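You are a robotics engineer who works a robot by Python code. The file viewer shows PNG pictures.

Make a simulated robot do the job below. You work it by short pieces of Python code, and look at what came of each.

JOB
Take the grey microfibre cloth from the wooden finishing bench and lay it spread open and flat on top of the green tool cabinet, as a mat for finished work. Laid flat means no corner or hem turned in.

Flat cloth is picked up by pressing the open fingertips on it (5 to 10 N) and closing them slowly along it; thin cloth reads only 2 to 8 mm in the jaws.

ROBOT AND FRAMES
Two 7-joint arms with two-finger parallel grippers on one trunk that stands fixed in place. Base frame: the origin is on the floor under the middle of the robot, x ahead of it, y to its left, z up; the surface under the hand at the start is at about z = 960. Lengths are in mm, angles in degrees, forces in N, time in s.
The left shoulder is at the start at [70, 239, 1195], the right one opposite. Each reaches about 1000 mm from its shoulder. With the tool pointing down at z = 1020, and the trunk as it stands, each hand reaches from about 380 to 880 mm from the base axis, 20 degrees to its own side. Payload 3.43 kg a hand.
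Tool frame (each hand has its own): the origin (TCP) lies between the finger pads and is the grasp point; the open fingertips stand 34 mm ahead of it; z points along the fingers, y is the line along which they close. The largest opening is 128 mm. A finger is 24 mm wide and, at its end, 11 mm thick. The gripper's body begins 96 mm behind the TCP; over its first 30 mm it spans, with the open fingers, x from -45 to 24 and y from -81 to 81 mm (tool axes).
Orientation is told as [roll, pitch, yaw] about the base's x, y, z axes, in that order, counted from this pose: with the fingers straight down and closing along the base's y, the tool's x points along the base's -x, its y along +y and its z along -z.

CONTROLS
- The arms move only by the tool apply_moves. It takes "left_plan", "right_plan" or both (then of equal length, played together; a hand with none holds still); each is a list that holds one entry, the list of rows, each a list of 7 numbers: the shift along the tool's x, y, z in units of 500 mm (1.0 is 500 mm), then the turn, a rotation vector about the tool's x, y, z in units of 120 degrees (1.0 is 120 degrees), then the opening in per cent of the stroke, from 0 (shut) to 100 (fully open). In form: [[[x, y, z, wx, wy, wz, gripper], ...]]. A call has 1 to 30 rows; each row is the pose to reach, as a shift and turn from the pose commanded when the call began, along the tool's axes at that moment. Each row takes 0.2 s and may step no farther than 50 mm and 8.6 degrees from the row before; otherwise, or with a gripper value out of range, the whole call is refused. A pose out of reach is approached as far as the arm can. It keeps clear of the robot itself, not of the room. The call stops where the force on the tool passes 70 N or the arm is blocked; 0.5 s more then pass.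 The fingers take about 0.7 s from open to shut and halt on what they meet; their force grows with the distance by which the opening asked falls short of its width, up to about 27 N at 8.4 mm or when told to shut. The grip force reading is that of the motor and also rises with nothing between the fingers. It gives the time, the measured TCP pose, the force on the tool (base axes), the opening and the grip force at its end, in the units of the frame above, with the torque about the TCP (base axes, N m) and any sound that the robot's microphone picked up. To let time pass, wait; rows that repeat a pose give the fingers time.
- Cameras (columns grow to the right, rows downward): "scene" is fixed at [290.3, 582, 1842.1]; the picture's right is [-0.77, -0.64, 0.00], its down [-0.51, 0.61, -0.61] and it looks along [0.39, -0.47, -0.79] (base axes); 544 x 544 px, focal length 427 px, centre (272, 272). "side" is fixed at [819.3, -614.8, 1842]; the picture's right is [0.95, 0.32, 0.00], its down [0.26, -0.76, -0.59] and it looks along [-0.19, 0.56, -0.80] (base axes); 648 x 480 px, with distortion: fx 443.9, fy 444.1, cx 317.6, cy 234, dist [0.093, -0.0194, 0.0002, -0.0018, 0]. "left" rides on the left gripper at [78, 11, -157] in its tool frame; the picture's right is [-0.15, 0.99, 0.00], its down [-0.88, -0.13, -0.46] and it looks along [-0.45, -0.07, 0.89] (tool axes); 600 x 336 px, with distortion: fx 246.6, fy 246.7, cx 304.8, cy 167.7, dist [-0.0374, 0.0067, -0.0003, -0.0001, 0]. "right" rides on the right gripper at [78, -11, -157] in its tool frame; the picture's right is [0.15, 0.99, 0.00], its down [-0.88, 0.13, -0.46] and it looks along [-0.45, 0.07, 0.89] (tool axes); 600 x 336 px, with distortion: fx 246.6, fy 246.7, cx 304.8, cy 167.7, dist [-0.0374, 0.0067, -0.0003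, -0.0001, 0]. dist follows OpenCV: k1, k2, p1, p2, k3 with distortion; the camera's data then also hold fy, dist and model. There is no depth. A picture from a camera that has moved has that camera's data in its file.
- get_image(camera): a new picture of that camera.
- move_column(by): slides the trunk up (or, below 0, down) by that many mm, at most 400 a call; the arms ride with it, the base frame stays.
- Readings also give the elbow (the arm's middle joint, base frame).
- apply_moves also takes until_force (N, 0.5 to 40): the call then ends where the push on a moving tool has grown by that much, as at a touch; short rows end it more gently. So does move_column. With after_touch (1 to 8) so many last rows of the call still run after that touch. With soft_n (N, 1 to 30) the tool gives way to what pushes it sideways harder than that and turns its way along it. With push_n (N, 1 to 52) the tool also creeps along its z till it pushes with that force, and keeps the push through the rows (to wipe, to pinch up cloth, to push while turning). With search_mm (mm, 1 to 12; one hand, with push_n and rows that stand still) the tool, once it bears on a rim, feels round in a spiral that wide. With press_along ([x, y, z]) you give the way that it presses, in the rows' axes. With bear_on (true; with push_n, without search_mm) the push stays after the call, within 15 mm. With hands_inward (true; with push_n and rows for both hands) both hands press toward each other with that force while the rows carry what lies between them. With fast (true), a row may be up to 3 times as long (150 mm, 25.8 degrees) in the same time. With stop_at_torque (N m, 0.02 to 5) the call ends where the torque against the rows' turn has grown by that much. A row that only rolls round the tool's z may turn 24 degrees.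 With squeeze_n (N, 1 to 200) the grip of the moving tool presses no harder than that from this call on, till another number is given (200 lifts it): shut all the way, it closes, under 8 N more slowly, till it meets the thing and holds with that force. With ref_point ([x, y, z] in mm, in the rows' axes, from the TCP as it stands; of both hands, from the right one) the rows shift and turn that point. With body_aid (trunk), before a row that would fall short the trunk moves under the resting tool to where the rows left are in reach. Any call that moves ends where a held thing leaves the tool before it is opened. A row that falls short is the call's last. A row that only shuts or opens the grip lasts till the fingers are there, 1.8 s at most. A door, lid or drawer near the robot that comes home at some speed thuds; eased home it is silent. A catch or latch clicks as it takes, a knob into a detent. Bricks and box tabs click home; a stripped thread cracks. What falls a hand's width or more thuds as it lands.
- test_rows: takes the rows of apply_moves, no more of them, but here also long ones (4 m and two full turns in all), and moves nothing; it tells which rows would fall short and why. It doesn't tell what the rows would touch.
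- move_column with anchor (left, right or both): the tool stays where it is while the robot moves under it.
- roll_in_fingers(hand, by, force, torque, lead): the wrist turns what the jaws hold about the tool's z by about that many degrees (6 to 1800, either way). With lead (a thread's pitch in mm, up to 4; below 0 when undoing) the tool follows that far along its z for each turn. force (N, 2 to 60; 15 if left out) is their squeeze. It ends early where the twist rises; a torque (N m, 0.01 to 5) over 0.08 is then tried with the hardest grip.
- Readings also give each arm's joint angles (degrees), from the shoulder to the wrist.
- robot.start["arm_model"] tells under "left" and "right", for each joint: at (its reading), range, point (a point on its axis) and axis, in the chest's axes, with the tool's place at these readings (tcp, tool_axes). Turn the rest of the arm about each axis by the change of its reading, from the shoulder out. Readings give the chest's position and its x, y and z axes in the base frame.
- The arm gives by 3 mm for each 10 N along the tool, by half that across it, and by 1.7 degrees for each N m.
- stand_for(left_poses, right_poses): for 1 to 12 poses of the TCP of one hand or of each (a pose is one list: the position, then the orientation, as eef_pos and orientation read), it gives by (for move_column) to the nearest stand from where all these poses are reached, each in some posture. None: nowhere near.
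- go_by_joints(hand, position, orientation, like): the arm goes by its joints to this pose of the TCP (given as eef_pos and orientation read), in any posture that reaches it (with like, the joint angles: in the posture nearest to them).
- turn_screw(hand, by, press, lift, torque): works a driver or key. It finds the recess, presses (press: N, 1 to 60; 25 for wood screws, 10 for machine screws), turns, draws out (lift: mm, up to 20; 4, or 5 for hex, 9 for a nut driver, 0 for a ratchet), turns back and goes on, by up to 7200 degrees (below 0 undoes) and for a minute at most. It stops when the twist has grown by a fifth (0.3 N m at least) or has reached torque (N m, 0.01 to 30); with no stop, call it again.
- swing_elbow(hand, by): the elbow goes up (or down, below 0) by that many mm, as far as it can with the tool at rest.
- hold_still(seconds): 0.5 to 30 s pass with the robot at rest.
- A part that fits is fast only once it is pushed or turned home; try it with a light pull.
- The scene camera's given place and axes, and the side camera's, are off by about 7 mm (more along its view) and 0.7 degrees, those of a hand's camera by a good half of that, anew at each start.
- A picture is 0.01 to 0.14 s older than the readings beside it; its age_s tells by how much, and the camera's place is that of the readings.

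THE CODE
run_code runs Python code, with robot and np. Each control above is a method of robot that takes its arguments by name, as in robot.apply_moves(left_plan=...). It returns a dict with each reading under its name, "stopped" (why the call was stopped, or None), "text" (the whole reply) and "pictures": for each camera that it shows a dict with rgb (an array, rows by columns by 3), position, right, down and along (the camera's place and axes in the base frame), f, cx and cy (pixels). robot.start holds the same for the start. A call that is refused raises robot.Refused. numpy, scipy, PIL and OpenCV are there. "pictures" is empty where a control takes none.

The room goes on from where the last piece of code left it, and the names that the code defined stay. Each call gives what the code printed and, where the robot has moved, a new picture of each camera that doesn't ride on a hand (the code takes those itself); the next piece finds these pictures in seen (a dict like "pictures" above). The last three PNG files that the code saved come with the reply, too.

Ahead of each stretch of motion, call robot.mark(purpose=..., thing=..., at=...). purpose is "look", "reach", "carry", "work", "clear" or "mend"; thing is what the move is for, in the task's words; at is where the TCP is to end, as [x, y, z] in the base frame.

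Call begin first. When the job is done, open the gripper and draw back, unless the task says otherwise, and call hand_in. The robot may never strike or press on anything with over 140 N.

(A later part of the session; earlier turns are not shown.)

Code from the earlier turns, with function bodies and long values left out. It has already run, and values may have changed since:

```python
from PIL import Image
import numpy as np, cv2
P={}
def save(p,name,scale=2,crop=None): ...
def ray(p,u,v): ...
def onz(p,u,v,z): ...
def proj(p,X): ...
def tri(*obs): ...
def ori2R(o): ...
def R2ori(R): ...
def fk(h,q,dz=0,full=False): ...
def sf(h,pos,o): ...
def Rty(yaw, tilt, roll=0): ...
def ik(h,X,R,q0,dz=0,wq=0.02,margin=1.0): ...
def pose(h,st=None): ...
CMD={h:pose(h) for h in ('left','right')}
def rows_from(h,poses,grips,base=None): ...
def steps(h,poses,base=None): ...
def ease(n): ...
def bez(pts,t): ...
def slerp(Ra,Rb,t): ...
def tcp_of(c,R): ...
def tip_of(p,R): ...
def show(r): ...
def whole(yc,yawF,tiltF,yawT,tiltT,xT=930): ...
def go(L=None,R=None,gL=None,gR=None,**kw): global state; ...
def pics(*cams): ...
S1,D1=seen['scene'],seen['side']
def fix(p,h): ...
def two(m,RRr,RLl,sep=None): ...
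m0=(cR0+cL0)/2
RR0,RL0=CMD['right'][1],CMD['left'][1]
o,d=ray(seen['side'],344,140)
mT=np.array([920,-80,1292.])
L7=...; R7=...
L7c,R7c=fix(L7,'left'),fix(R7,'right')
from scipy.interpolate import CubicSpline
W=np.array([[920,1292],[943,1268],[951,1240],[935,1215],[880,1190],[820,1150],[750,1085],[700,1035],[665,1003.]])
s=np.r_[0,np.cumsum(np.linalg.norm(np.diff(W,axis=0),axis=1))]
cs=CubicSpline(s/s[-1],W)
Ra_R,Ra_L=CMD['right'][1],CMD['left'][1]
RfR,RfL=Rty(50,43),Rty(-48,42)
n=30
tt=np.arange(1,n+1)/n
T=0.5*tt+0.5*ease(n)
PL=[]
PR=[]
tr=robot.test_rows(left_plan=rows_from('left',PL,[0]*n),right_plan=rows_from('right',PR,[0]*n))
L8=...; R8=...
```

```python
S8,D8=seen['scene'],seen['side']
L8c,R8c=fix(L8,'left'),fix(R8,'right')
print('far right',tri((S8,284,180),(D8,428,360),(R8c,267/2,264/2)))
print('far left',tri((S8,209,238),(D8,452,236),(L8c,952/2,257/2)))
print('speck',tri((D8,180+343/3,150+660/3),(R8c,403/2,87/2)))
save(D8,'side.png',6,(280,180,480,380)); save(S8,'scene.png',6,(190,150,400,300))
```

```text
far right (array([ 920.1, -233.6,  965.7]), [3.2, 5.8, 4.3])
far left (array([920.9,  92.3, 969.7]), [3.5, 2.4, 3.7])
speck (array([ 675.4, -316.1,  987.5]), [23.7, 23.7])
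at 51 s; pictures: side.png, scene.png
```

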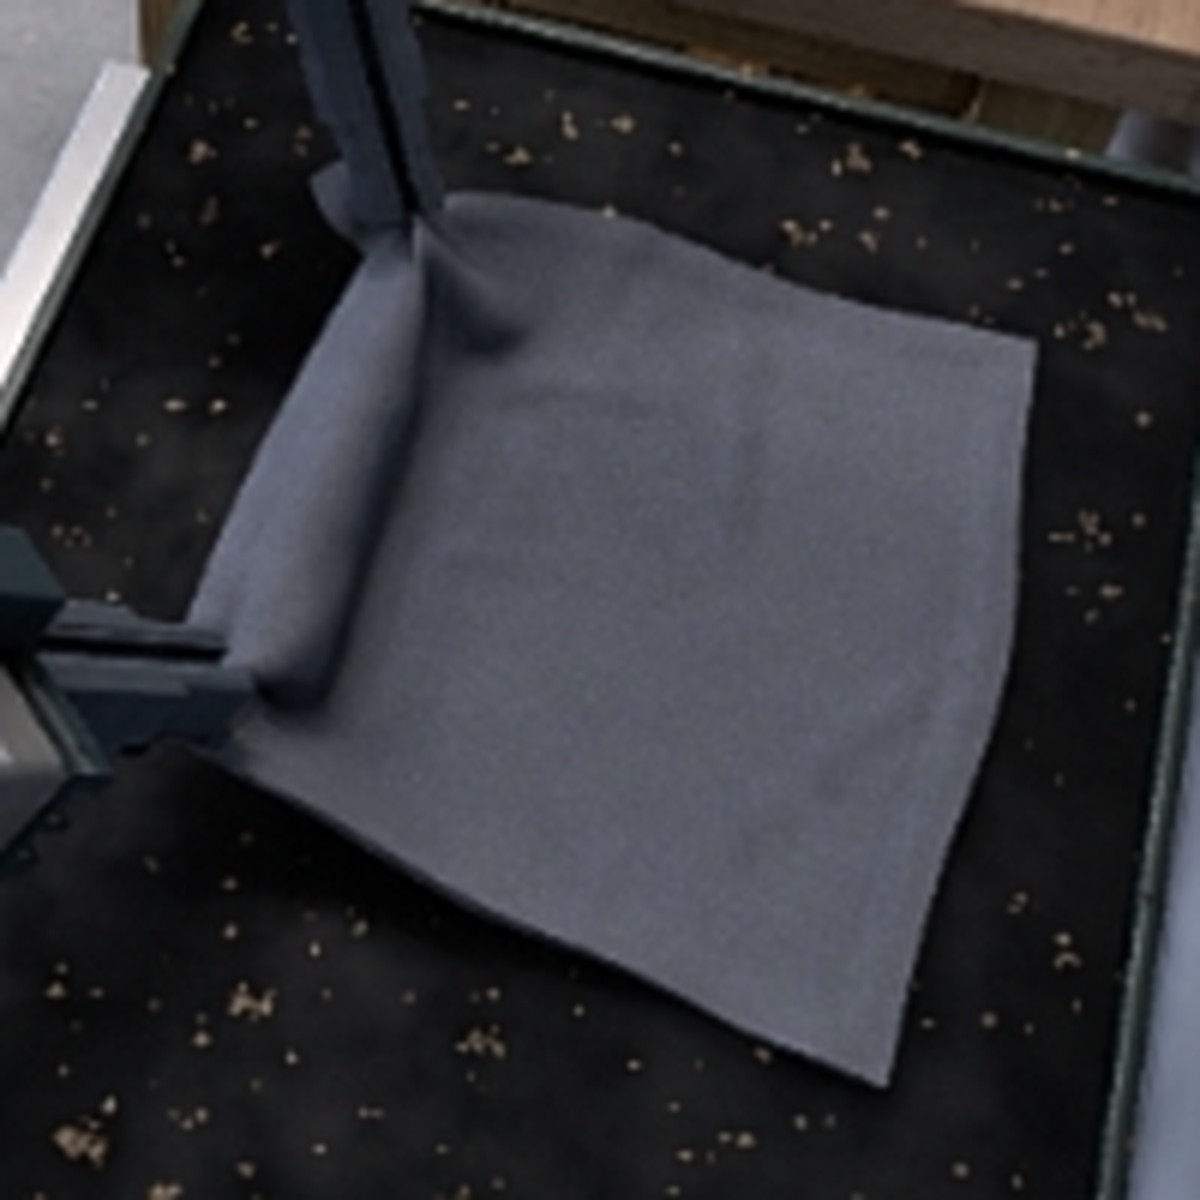

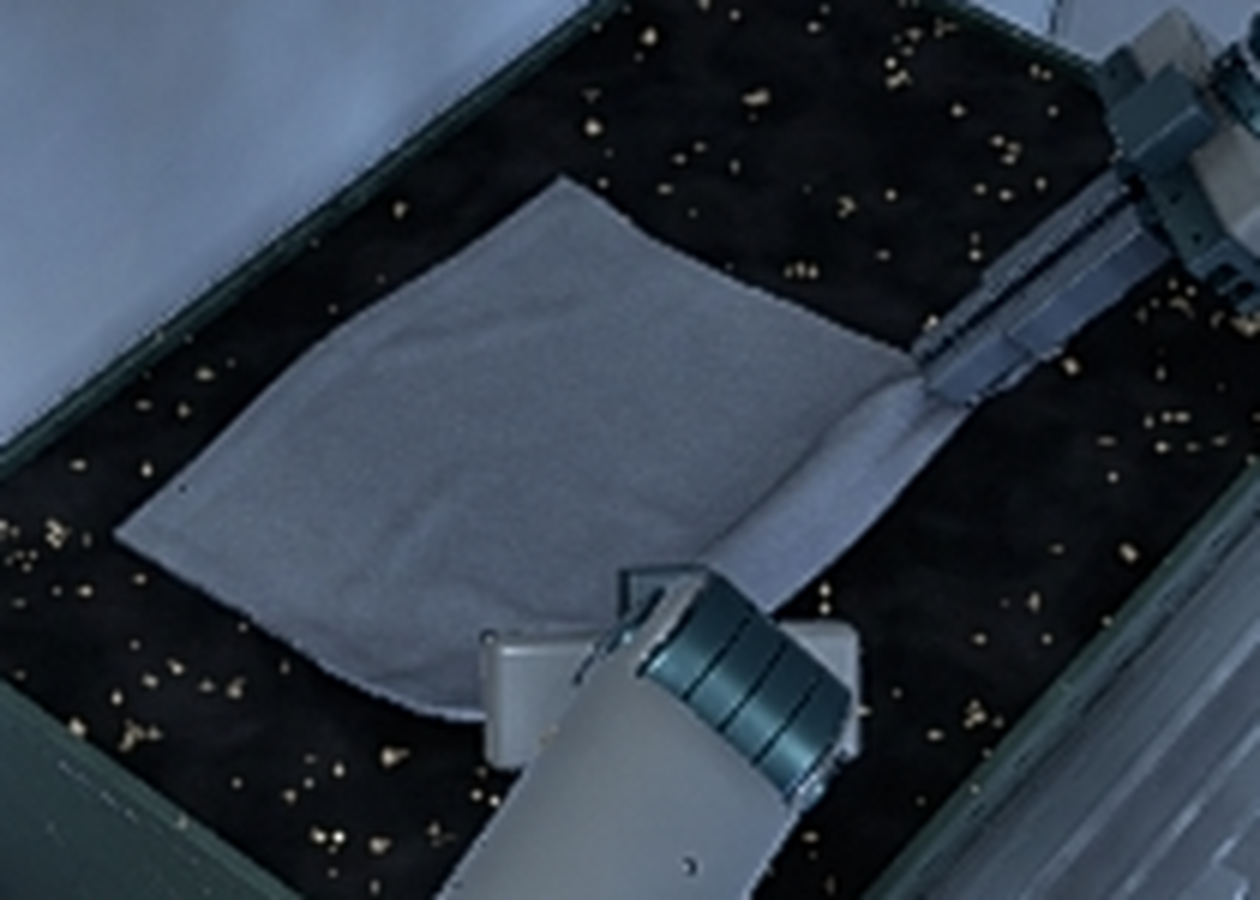

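```python
CMD['left']=pose('left');CMD['right']=pose('right')
cl,cr=tip_of(*CMD['left']),tip_of(*CMD['right'])
RfR,RfL=Rty(49,43),Rty(-48,43)
PL=[];PR=[]
for t in ease(6):
    Rl,Rr_=slerp(CMD['left'][1],RfL,t),slerp(CMD['right'][1],RfR,t)
    PL.append((tcp_of(bez([cl,[654,39,992],[654,39,969]],t),Rl),Rl))
    PR.append((tcp_of(bez([cr,[656,-197,992],[656,-197,969]],t),Rr_),Rr_))
ex=[(PL[-1][0]+[-20,13,-8],RfL)],[(PR[-1][0]+[-20,-13,-8],RfR)]
tr=robot.test_rows(left_plan=rows_from('left',PL+ex[0],[0]*7),right_plan=rows_from('right',PR+ex[1],[0]*7)); print(tr['text'])
if 'every row' in tr['text']:
    robot.mark(purpose='carry',thing='grey microfibre cloth',at=[float(v) for v in PR[-1][0]])
    r=go(PL,PR,0,0,until_force=3); show(r); print(tip_of(*pose('left')),tip_of(*pose('right')))
    L9,R9,D9=pics('left','right','side'); save(L9,'left.png',4,(150,50,500,260)); save(R9,'right.png',4,(110,60,460,260)); save(D9,'side.png',6,(280,180,480,380))
```

```text
every row is in reach
stopped None
time 54.0
left_eef_pos [643.4, 48.5, 1001.2]
left_orientation [-0.4, -43.0, -47.7]
left_ft_force [0.3, -0.4, 0.2]
left_grip_width 6.1
left_grip_force 3.3
left_joint angles [77.0, 37.3, -101.8, 109.3, 43.9, -39.2, 44.2]
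right_eef_pos [645.0, -207.6, 1001.3]
right_orientation [-0.1, -42.9, 49.1]
right_ft_force [-0.5, -0.4, -0.2]
right_grip_width 7.0
right_grip_force 10.7
right_joint angles [79.9, 54.8, -105.6, 108.1, -115.4, 27.0, -164.2]
chest position [6.0, -0.6, 1358.9]
[652.9  37.7 968.2] [ 654.4 -196.8  968.2]
at 54 s; pictures: scene, side, left.png, right.png, side.png
```

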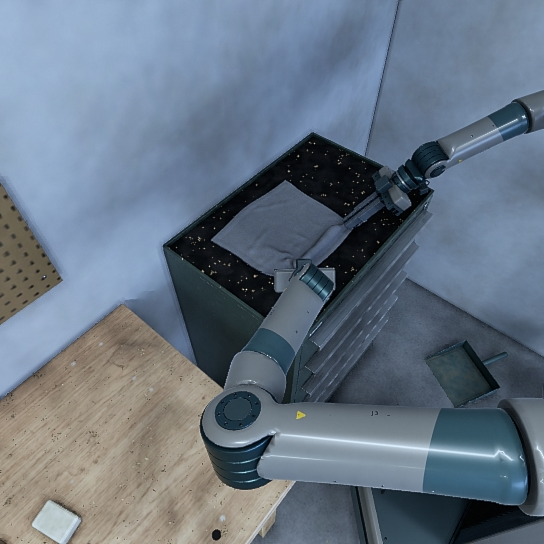

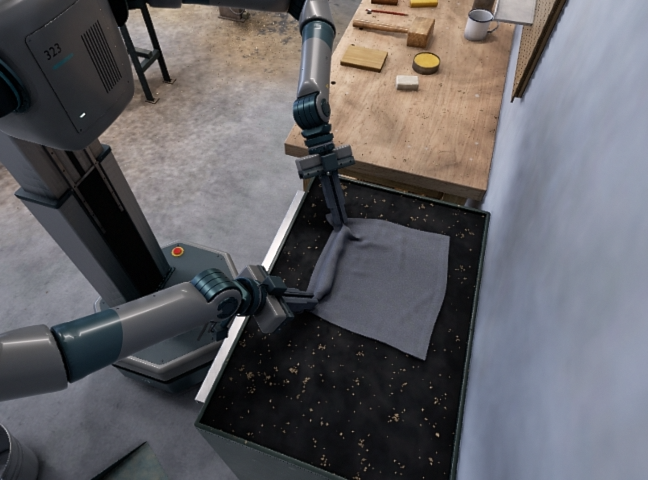

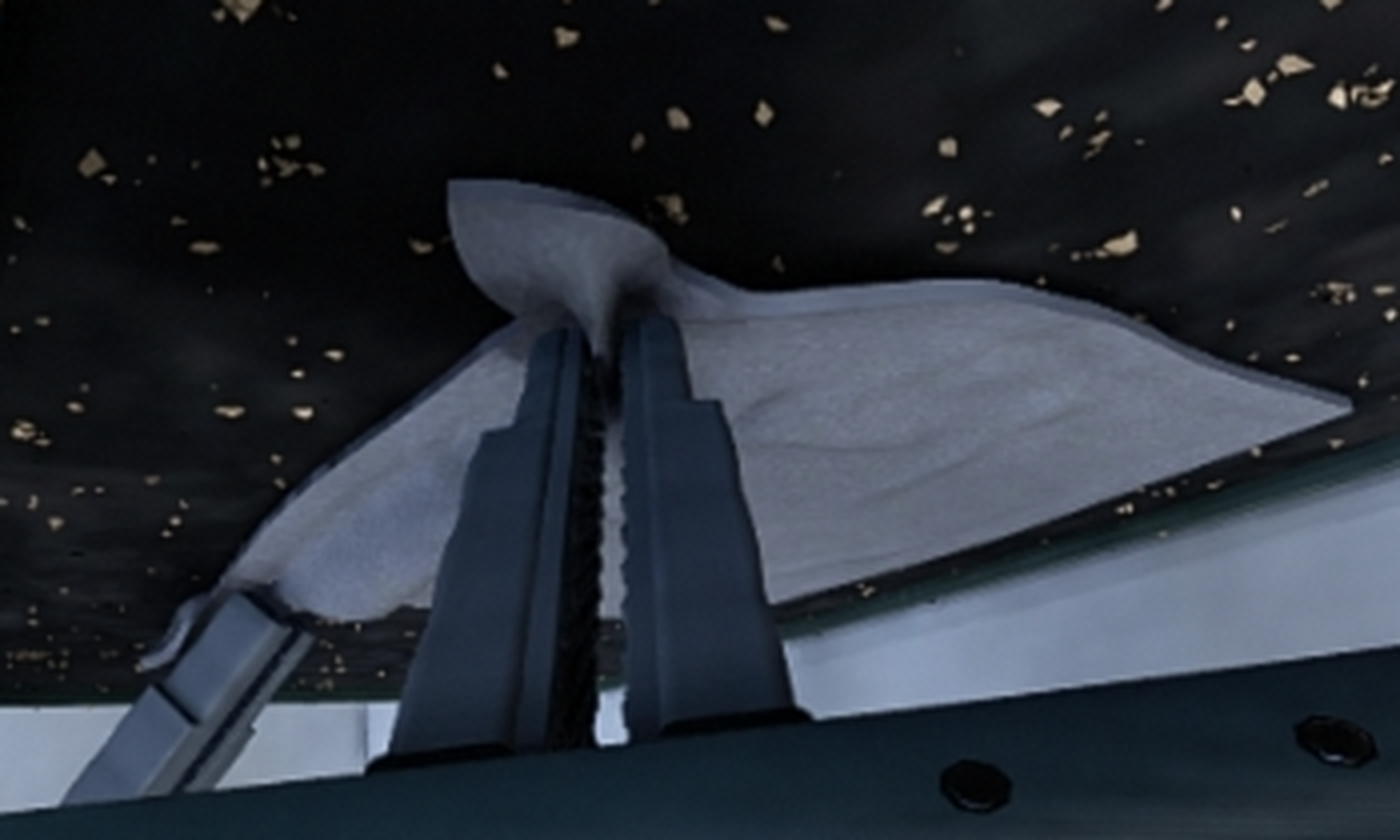

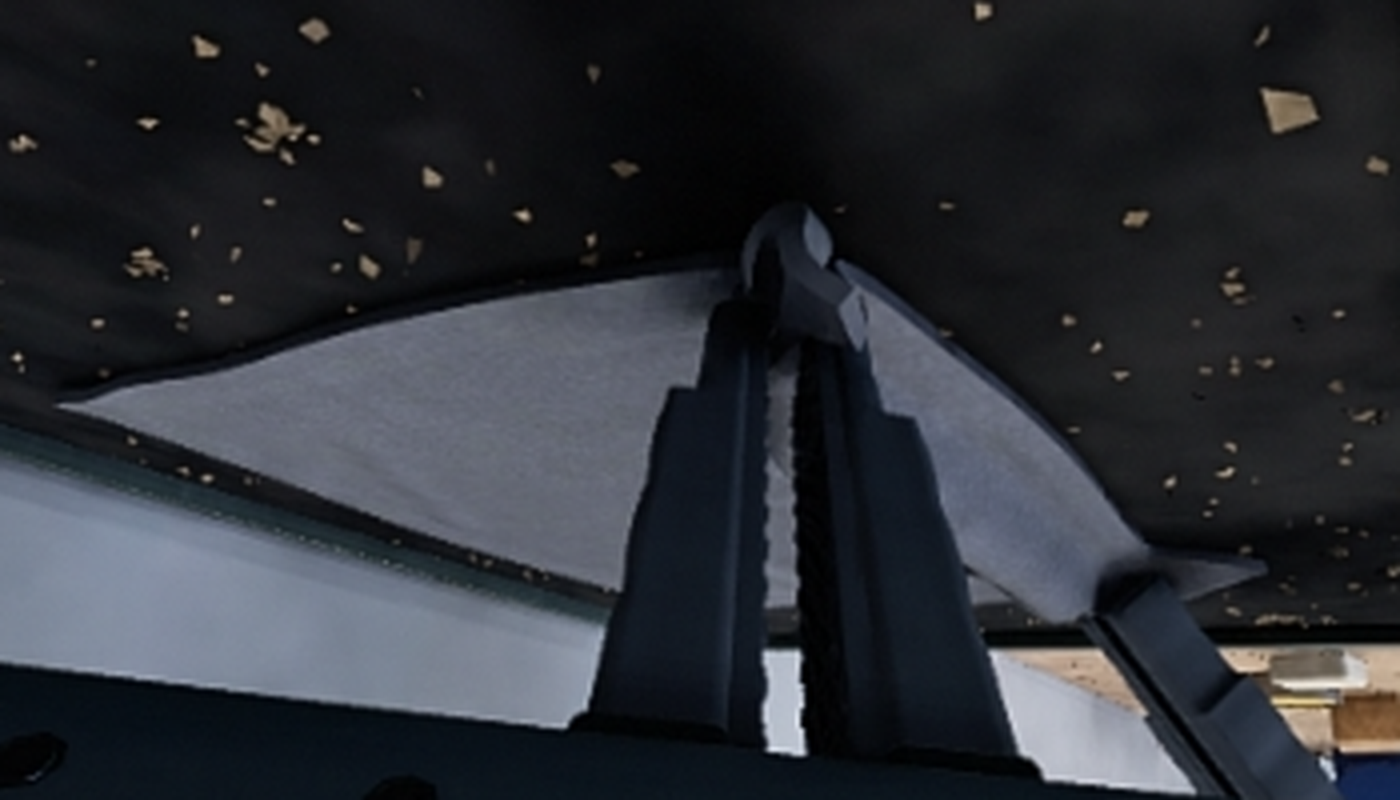

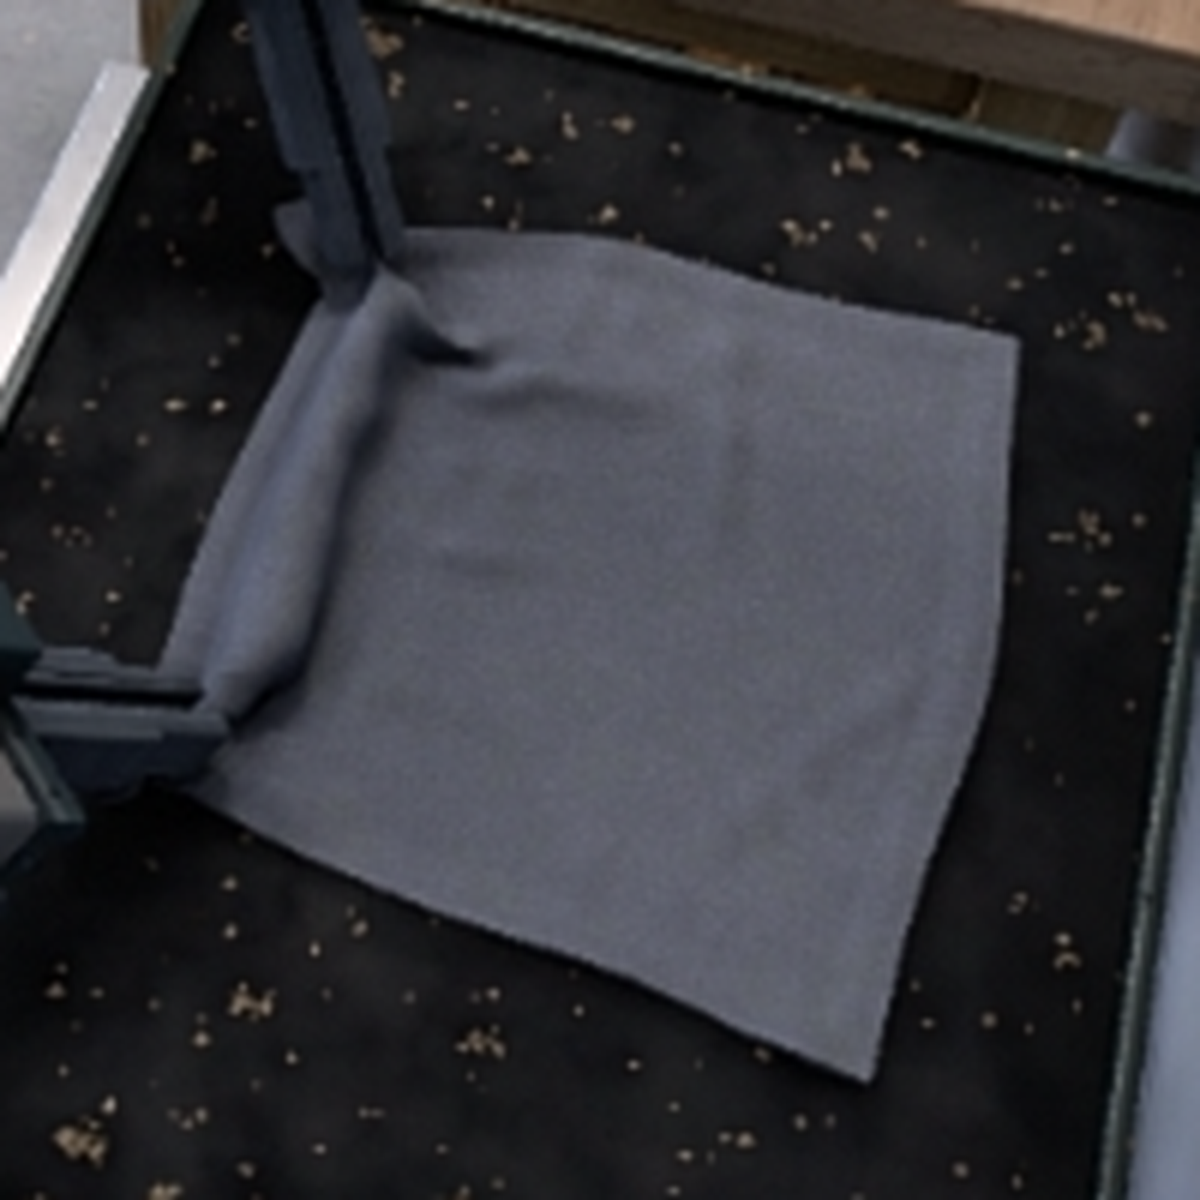

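```python
CMD['left']=pose('left');CMD['right']=pose('right')
pl,Rl=CMD['left'];pr,Rr_=CMD['right']
pa=[float(x) for x in Rr_.T@np.array([0,0,-1.])]
gs=[0]*4+[9,14,19,24,29,34,39,43,47]
ks=[np.clip((g_-5)/42,0,1) for g_ in gs]
PL=[(pl+np.array([-21,13,0])*k,Rl) for k in ks]; PR=[(pr+np.array([-21,-13,0])*k,Rr_) for k in ks]
robot.mark(purpose='work',thing='grey microfibre cloth',at=[float(v) for v in PR[-1][0]])
r=go(PL,PR,gs,gs,push_n=4,press_along=pa); print(r['text']); print(tip_of(*pose('left')),tip_of(*pose('right')))
L9,R9,D9=pics('left','right','side'); save(L9,'left.png',4,(150,50,500,260)); save(R9,'right.png',4,(110,60,460,260)); save(D9,'side.png',6,(270,180,470,380))
```

```text
time: 57.0
left_eef_pos: [622.2, 60.1, 995.2]
left_orientation: [-0.2, -43.4, -48.1]
left_ft_force: [1.2, -1.3, 3.0]
left_moment: [-0.11, -0.09, -0.05]
left_grip_width: 59.4
left_grip_force: 0.2
left_joint angles: [74.8, 39.9, -100.9, 112.8, 40.2, -40.1, 45.6]
left_elbow: [403.0, 491.6, 1262.1]
right_eef_pos: [623.9, -218.9, 996.2]
right_orientation: [0.1, -43.3, 48.9]
right_ft_force: [1.1, 0.9, 3.9]
right_moment: [0.07, -0.08, 0.08]
right_grip_width: 59.5
right_grip_force: 0.0
right_joint angles: [78.0, 57.7, -105.0, 111.0, -118.5, 26.6, -162.7]
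right_elbow: [314.4, -586.1, 1298.8]
left joints allow a turn about the tool's z of: [290.0, -200.0]
right joints allow a turn about the tool's z of: [360.0, -70.0]
trunk travel left (down, up): [-839.0, 101.0]
chest position: [6.0, -0.2, 1359.0]
chest axes: [[1.0, 0.0, -0.0034], [0.0, 1.0, 0.0005], [0.0034, -0.0005, 1.0]]
[631.9  49.1 962.3] [ 633.4 -207.9  963.2]
at 57 s; pictures: scene, side, left.png, right.png, side.png
```

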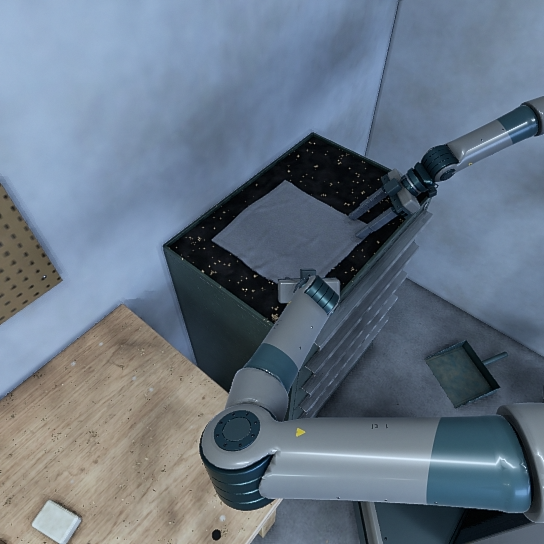

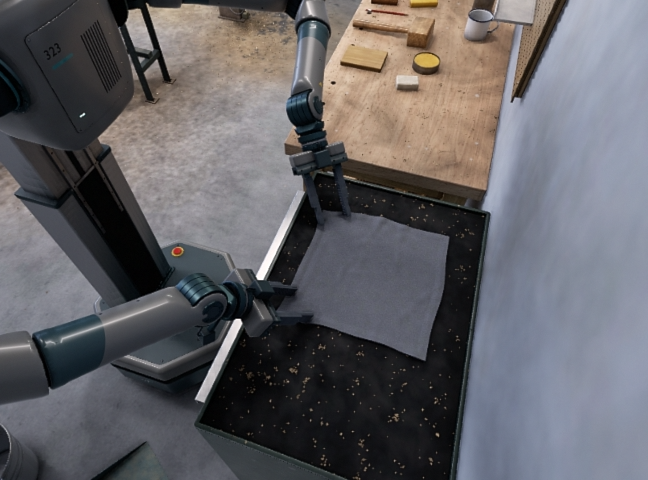

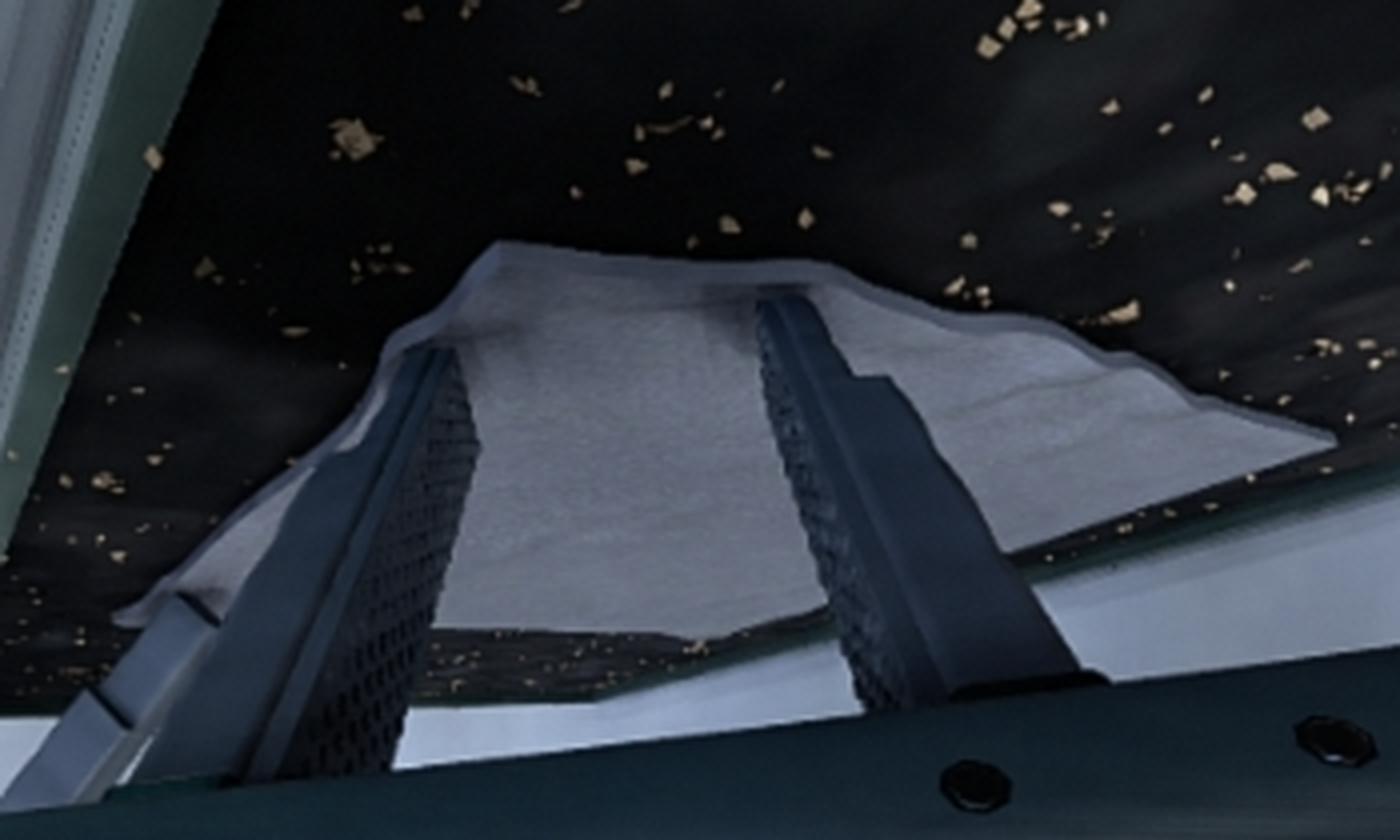

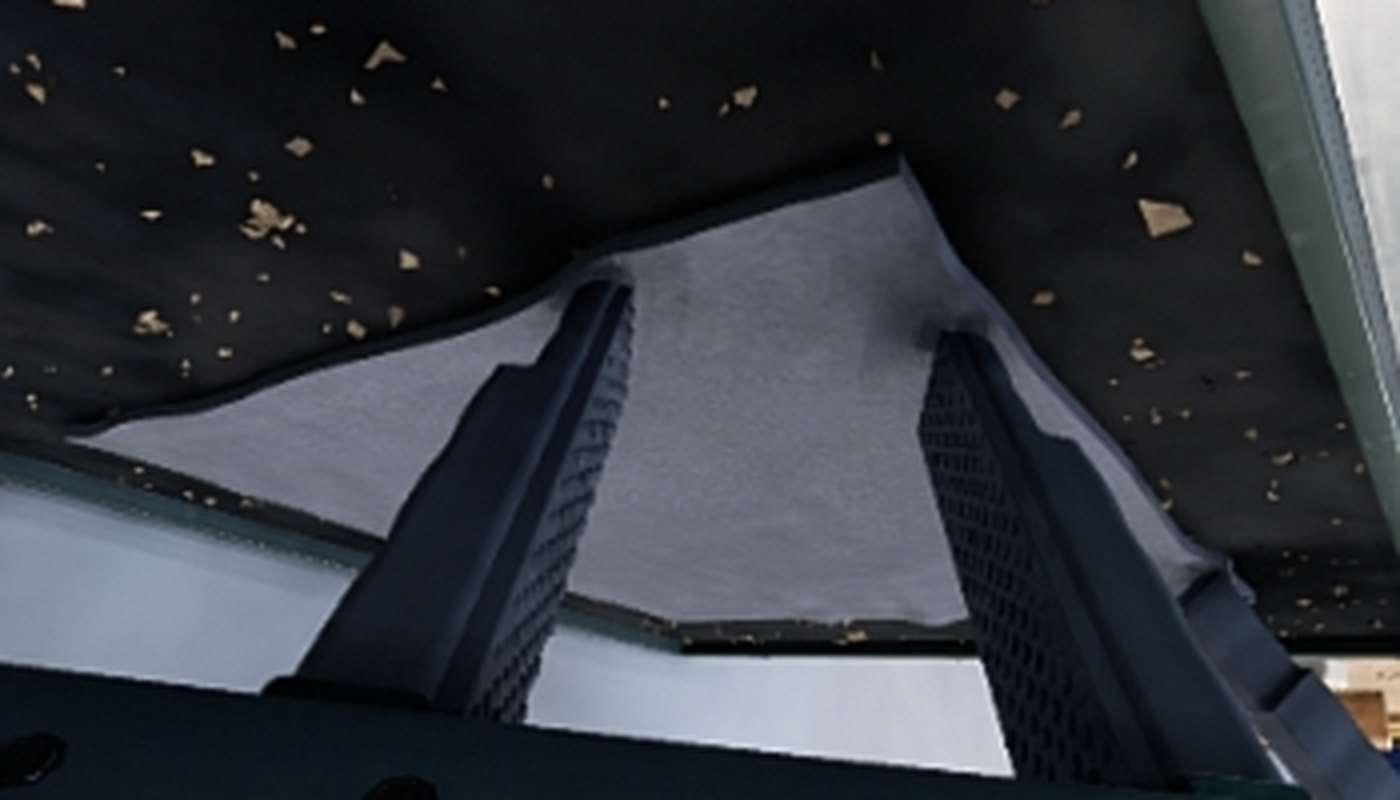

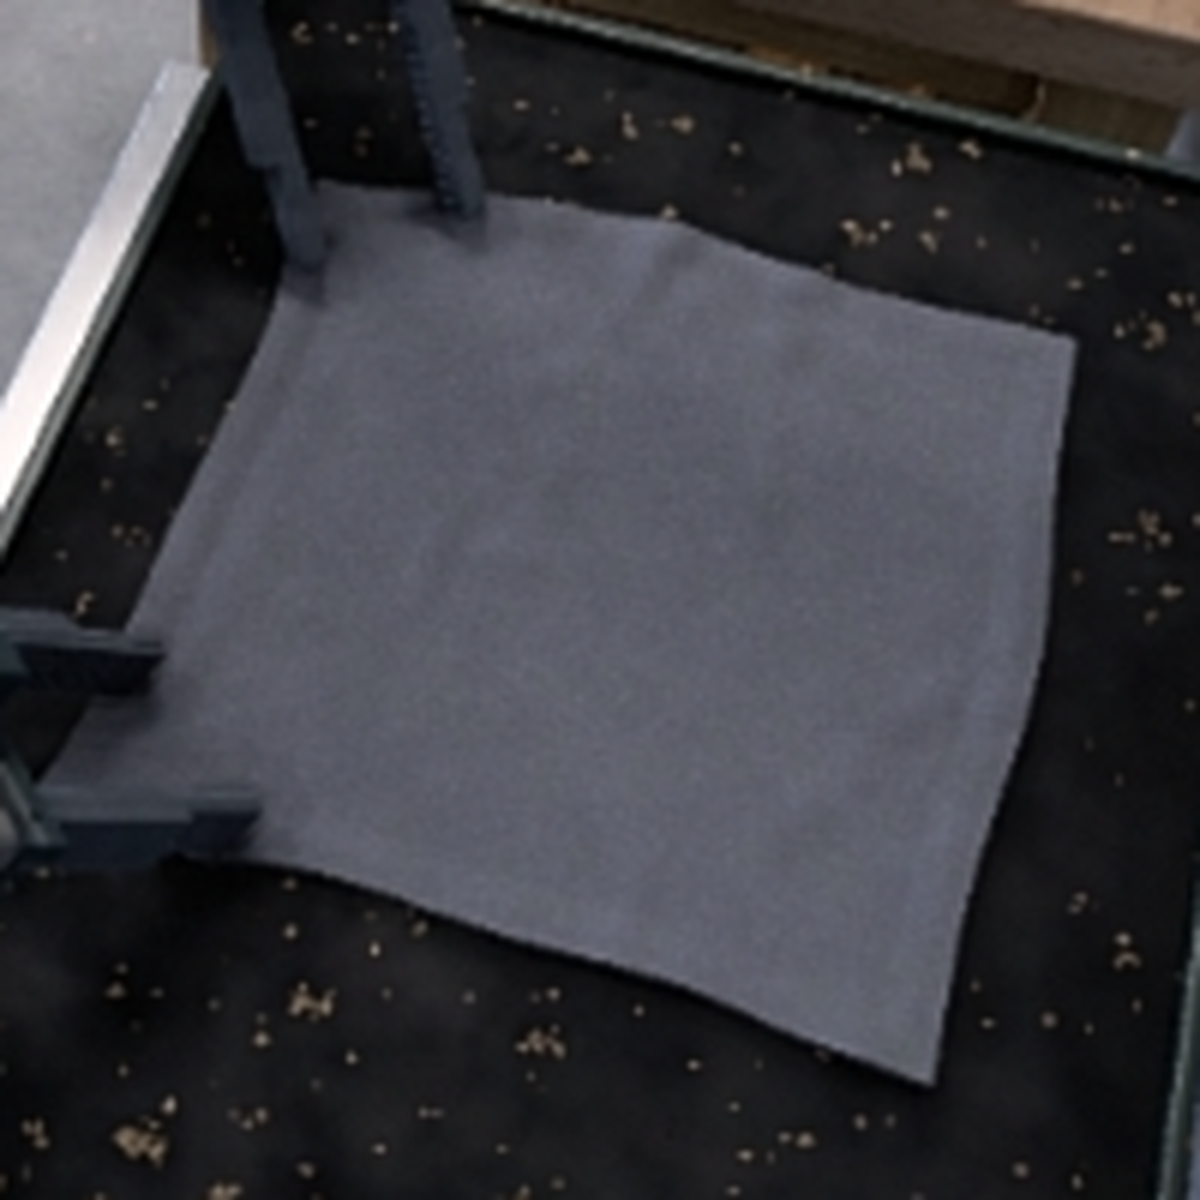

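```python
CMD['left']=pose('left');CMD['right']=pose('right')
cl,cr=tip_of(*CMD['left']),tip_of(*CMD['right'])
ReL,ReR=Rty(-38,35),Rty(30,35)
PL=[];PR=[];gs=[]
for t in ease(12):
    k=np.clip((t-0.15)/0.85,0,1)
    Rl,Rr_=slerp(CMD['left'][1],ReL,k),slerp(CMD['right'][1],ReR,k)
    PL.append((tcp_of(bez([cl,cl+[0,0,100],[560,150,1140]],t),Rl),Rl))
    PR.append((tcp_of(bez([cr,cr+[0,0,100],[550,-280,1140]],t),Rr_),Rr_))
    gs.append(47+53*k)
tr=robot.test_rows(left_plan=rows_from('left',PL,gs),right_plan=rows_from('right',PR,gs)); print(tr['text'])
if 'every row' in tr['text']:
    robot.mark(purpose='clear',thing='grey microfibre cloth',at=[float(v) for v in PR[-1][0]])
    r=go(PL,PR,gs,gs); show(r)
    L10,R10,D10,S10=pics('left','right','side','scene'); save(L10,'left.png'); save(R10,'right.png'); save(D10,'side.png',6,(270,180,470,380))
```

```text
every row is in reach
stopped None
time 59.9
left_eef_pos [555.2, 155.0, 1174.4]
left_orientation [0.1, -34.7, -38.0]
left_ft_force [-0.4, -0.1, -0.6]
left_grip_width 127.0
left_grip_force 0.0
left_joint angles [98.1, 53.1, -97.5, 133.1, 67.1, -61.2, 49.2]
right_eef_pos [542.6, -284.2, 1173.9]
right_orientation [0.0, -34.5, 30.1]
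right_ft_force [0.3, 0.9, 0.2]
right_grip_width 126.3
right_grip_force 0.0
right_joint angles [97.8, 71.0, -96.8, 133.8, -108.5, 60.2, -141.8]
chest position [3.4, -1.0, 1356.6]
at 60 s; pictures: scene, side, left.png, right.png, side.png
```

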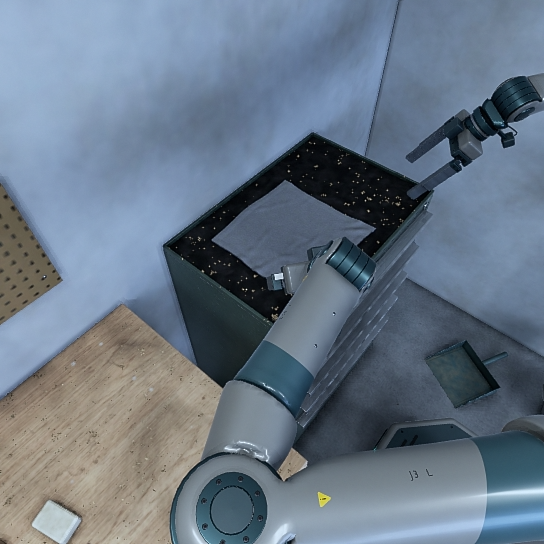

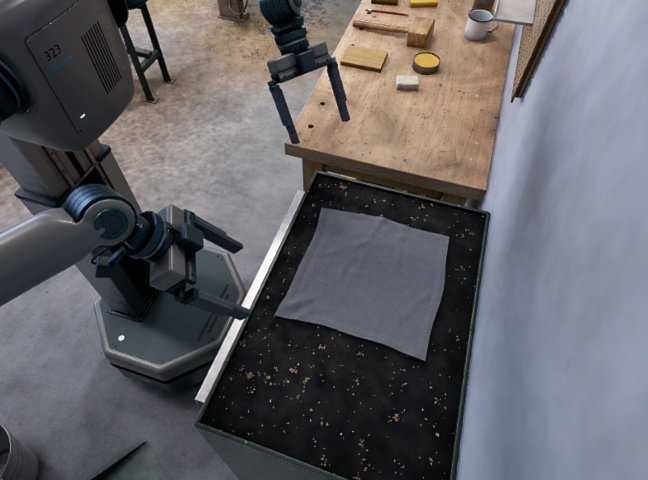

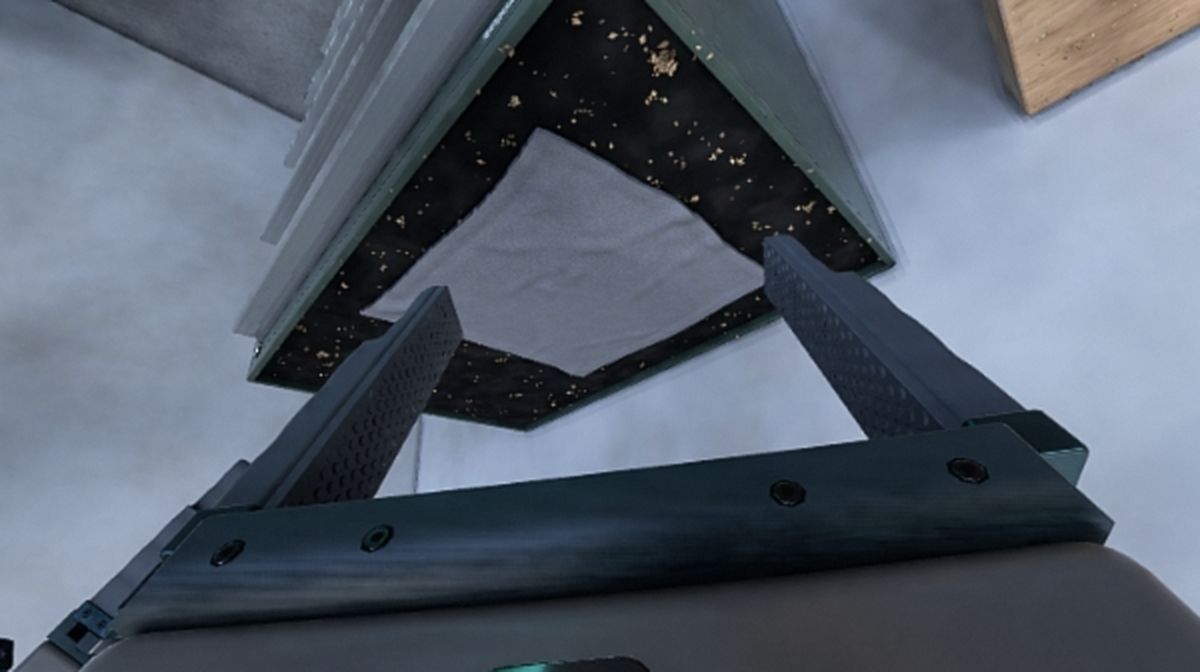

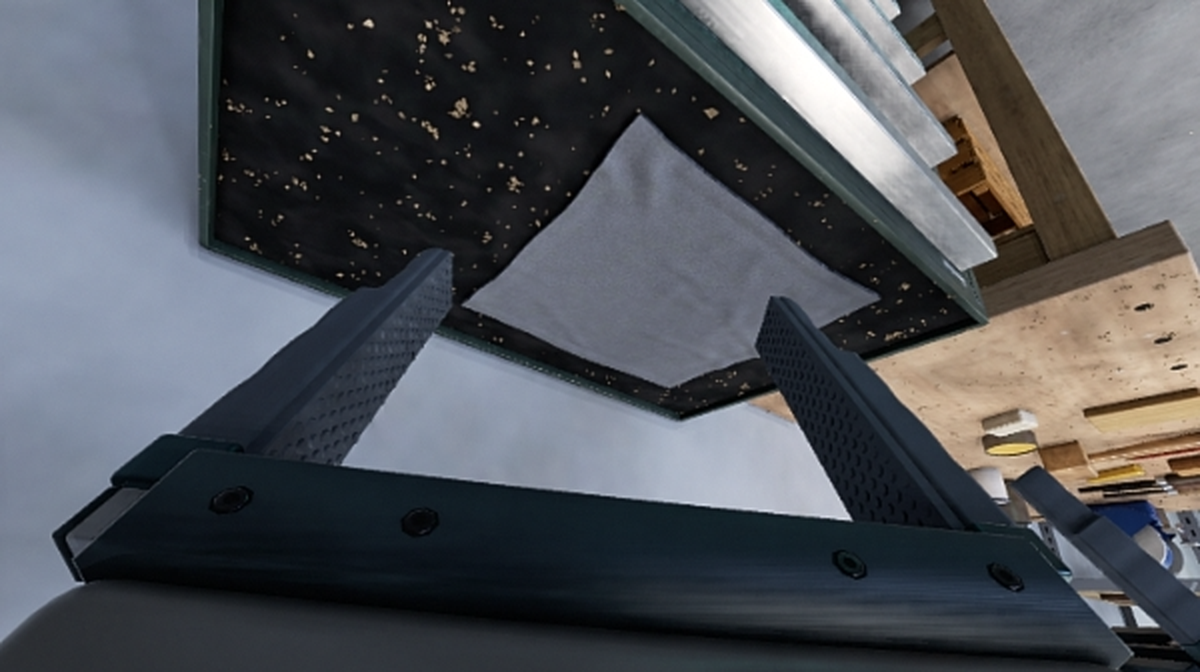

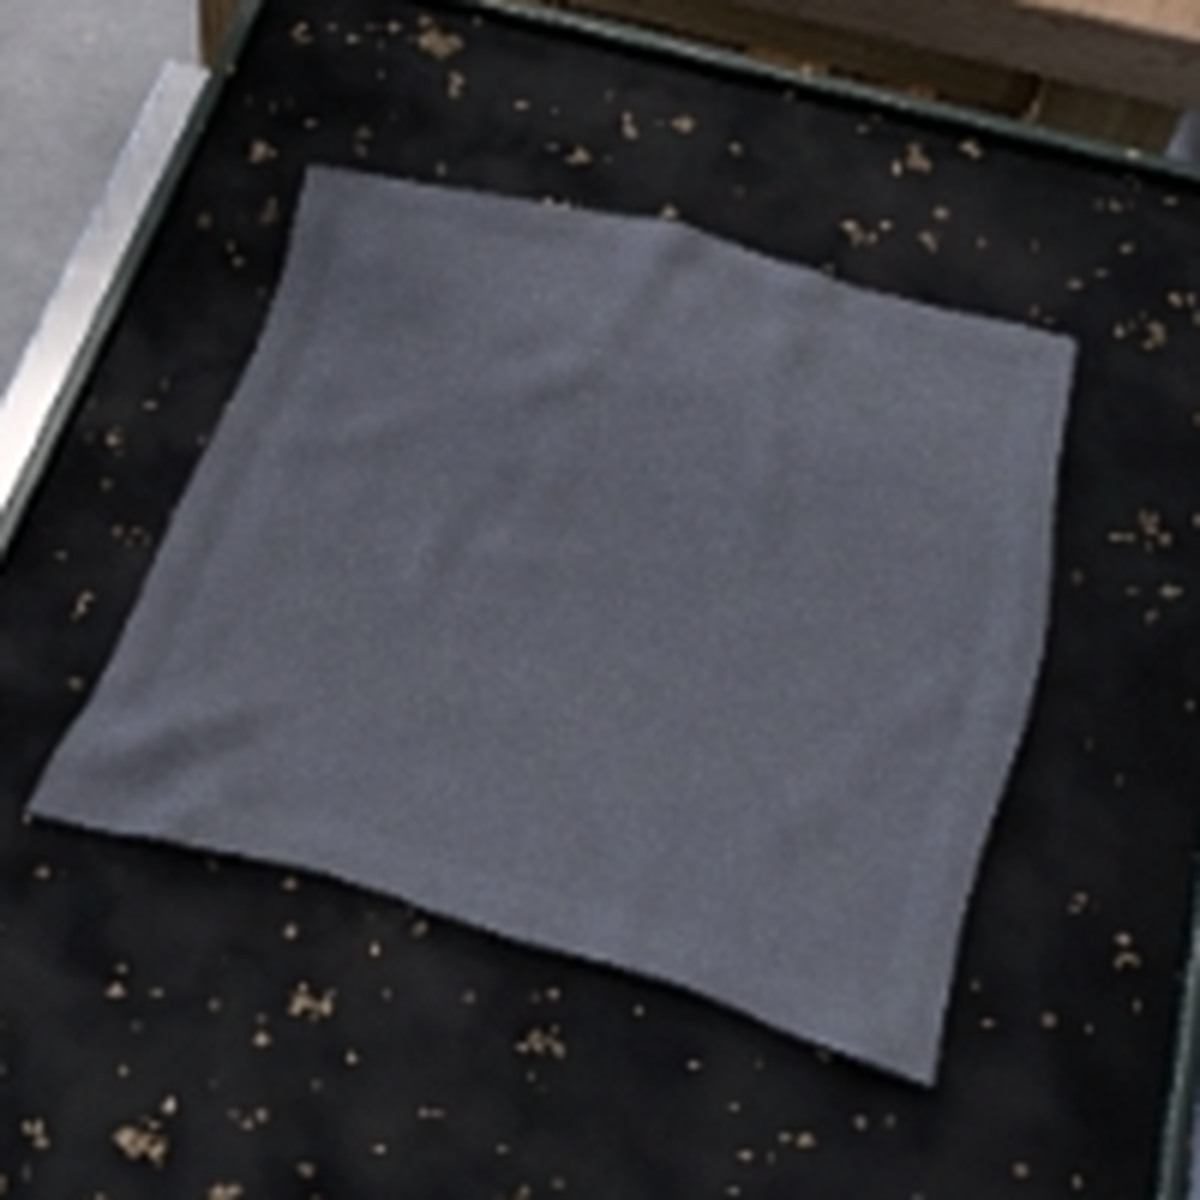

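```python
new=[onz(D10,270+u/6,180+v/6,968) for u,v in ((25,812),(935,1085),(1077,341),(309,167))]
old=[onz(D1,270+u/6,40+v/6,888) for u,v in ((255,602),(866,744),(998,354),(447,243))]
for nm,c in (('bench',old),('cabinet',new)):
    print(nm,np.array(c)[:,:2].round().tolist(),[round(float(np.linalg.norm(c[i]-c[(i+1)%4]))) for i in range(4)],[round(float(np.linalg.norm(c[i]-c[i+2]))) for i in range(2)])
Image.fromarray(np.hstack([cv2.resize(x['rgb'][0:100,330:520],None,fx=3,fy=3,interpolation=cv2.INTER_CUBIC) for x in (P['side'],D10)])).save('cmp.png')
```

```text
bench [[459.0, 396.0], [784.0, 395.0], [791.0, 722.0], [466.0, 724.0]] [325, 327, 325, 328] [465, 458]
cabinet [[593.0, -238.0], [918.0, -232.0], [917.0, 92.0], [594.0, 80.0]] [325, 324, 323, 318] [463, 450]
at 60 s; pictures: cmp.png
```

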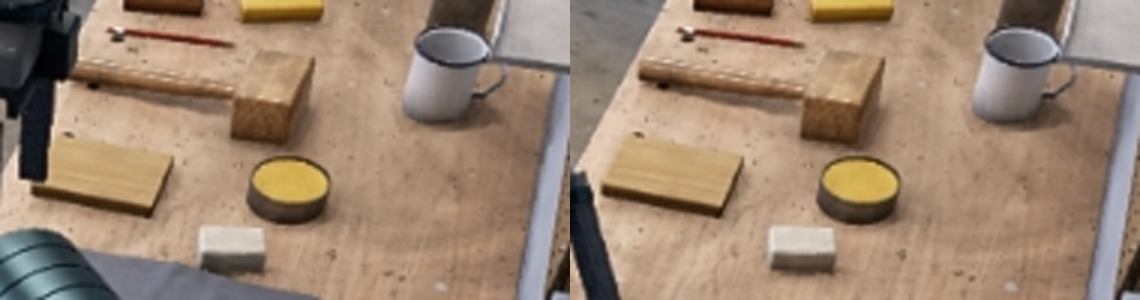

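Request:
hand_in()

```text
Handed in.
```

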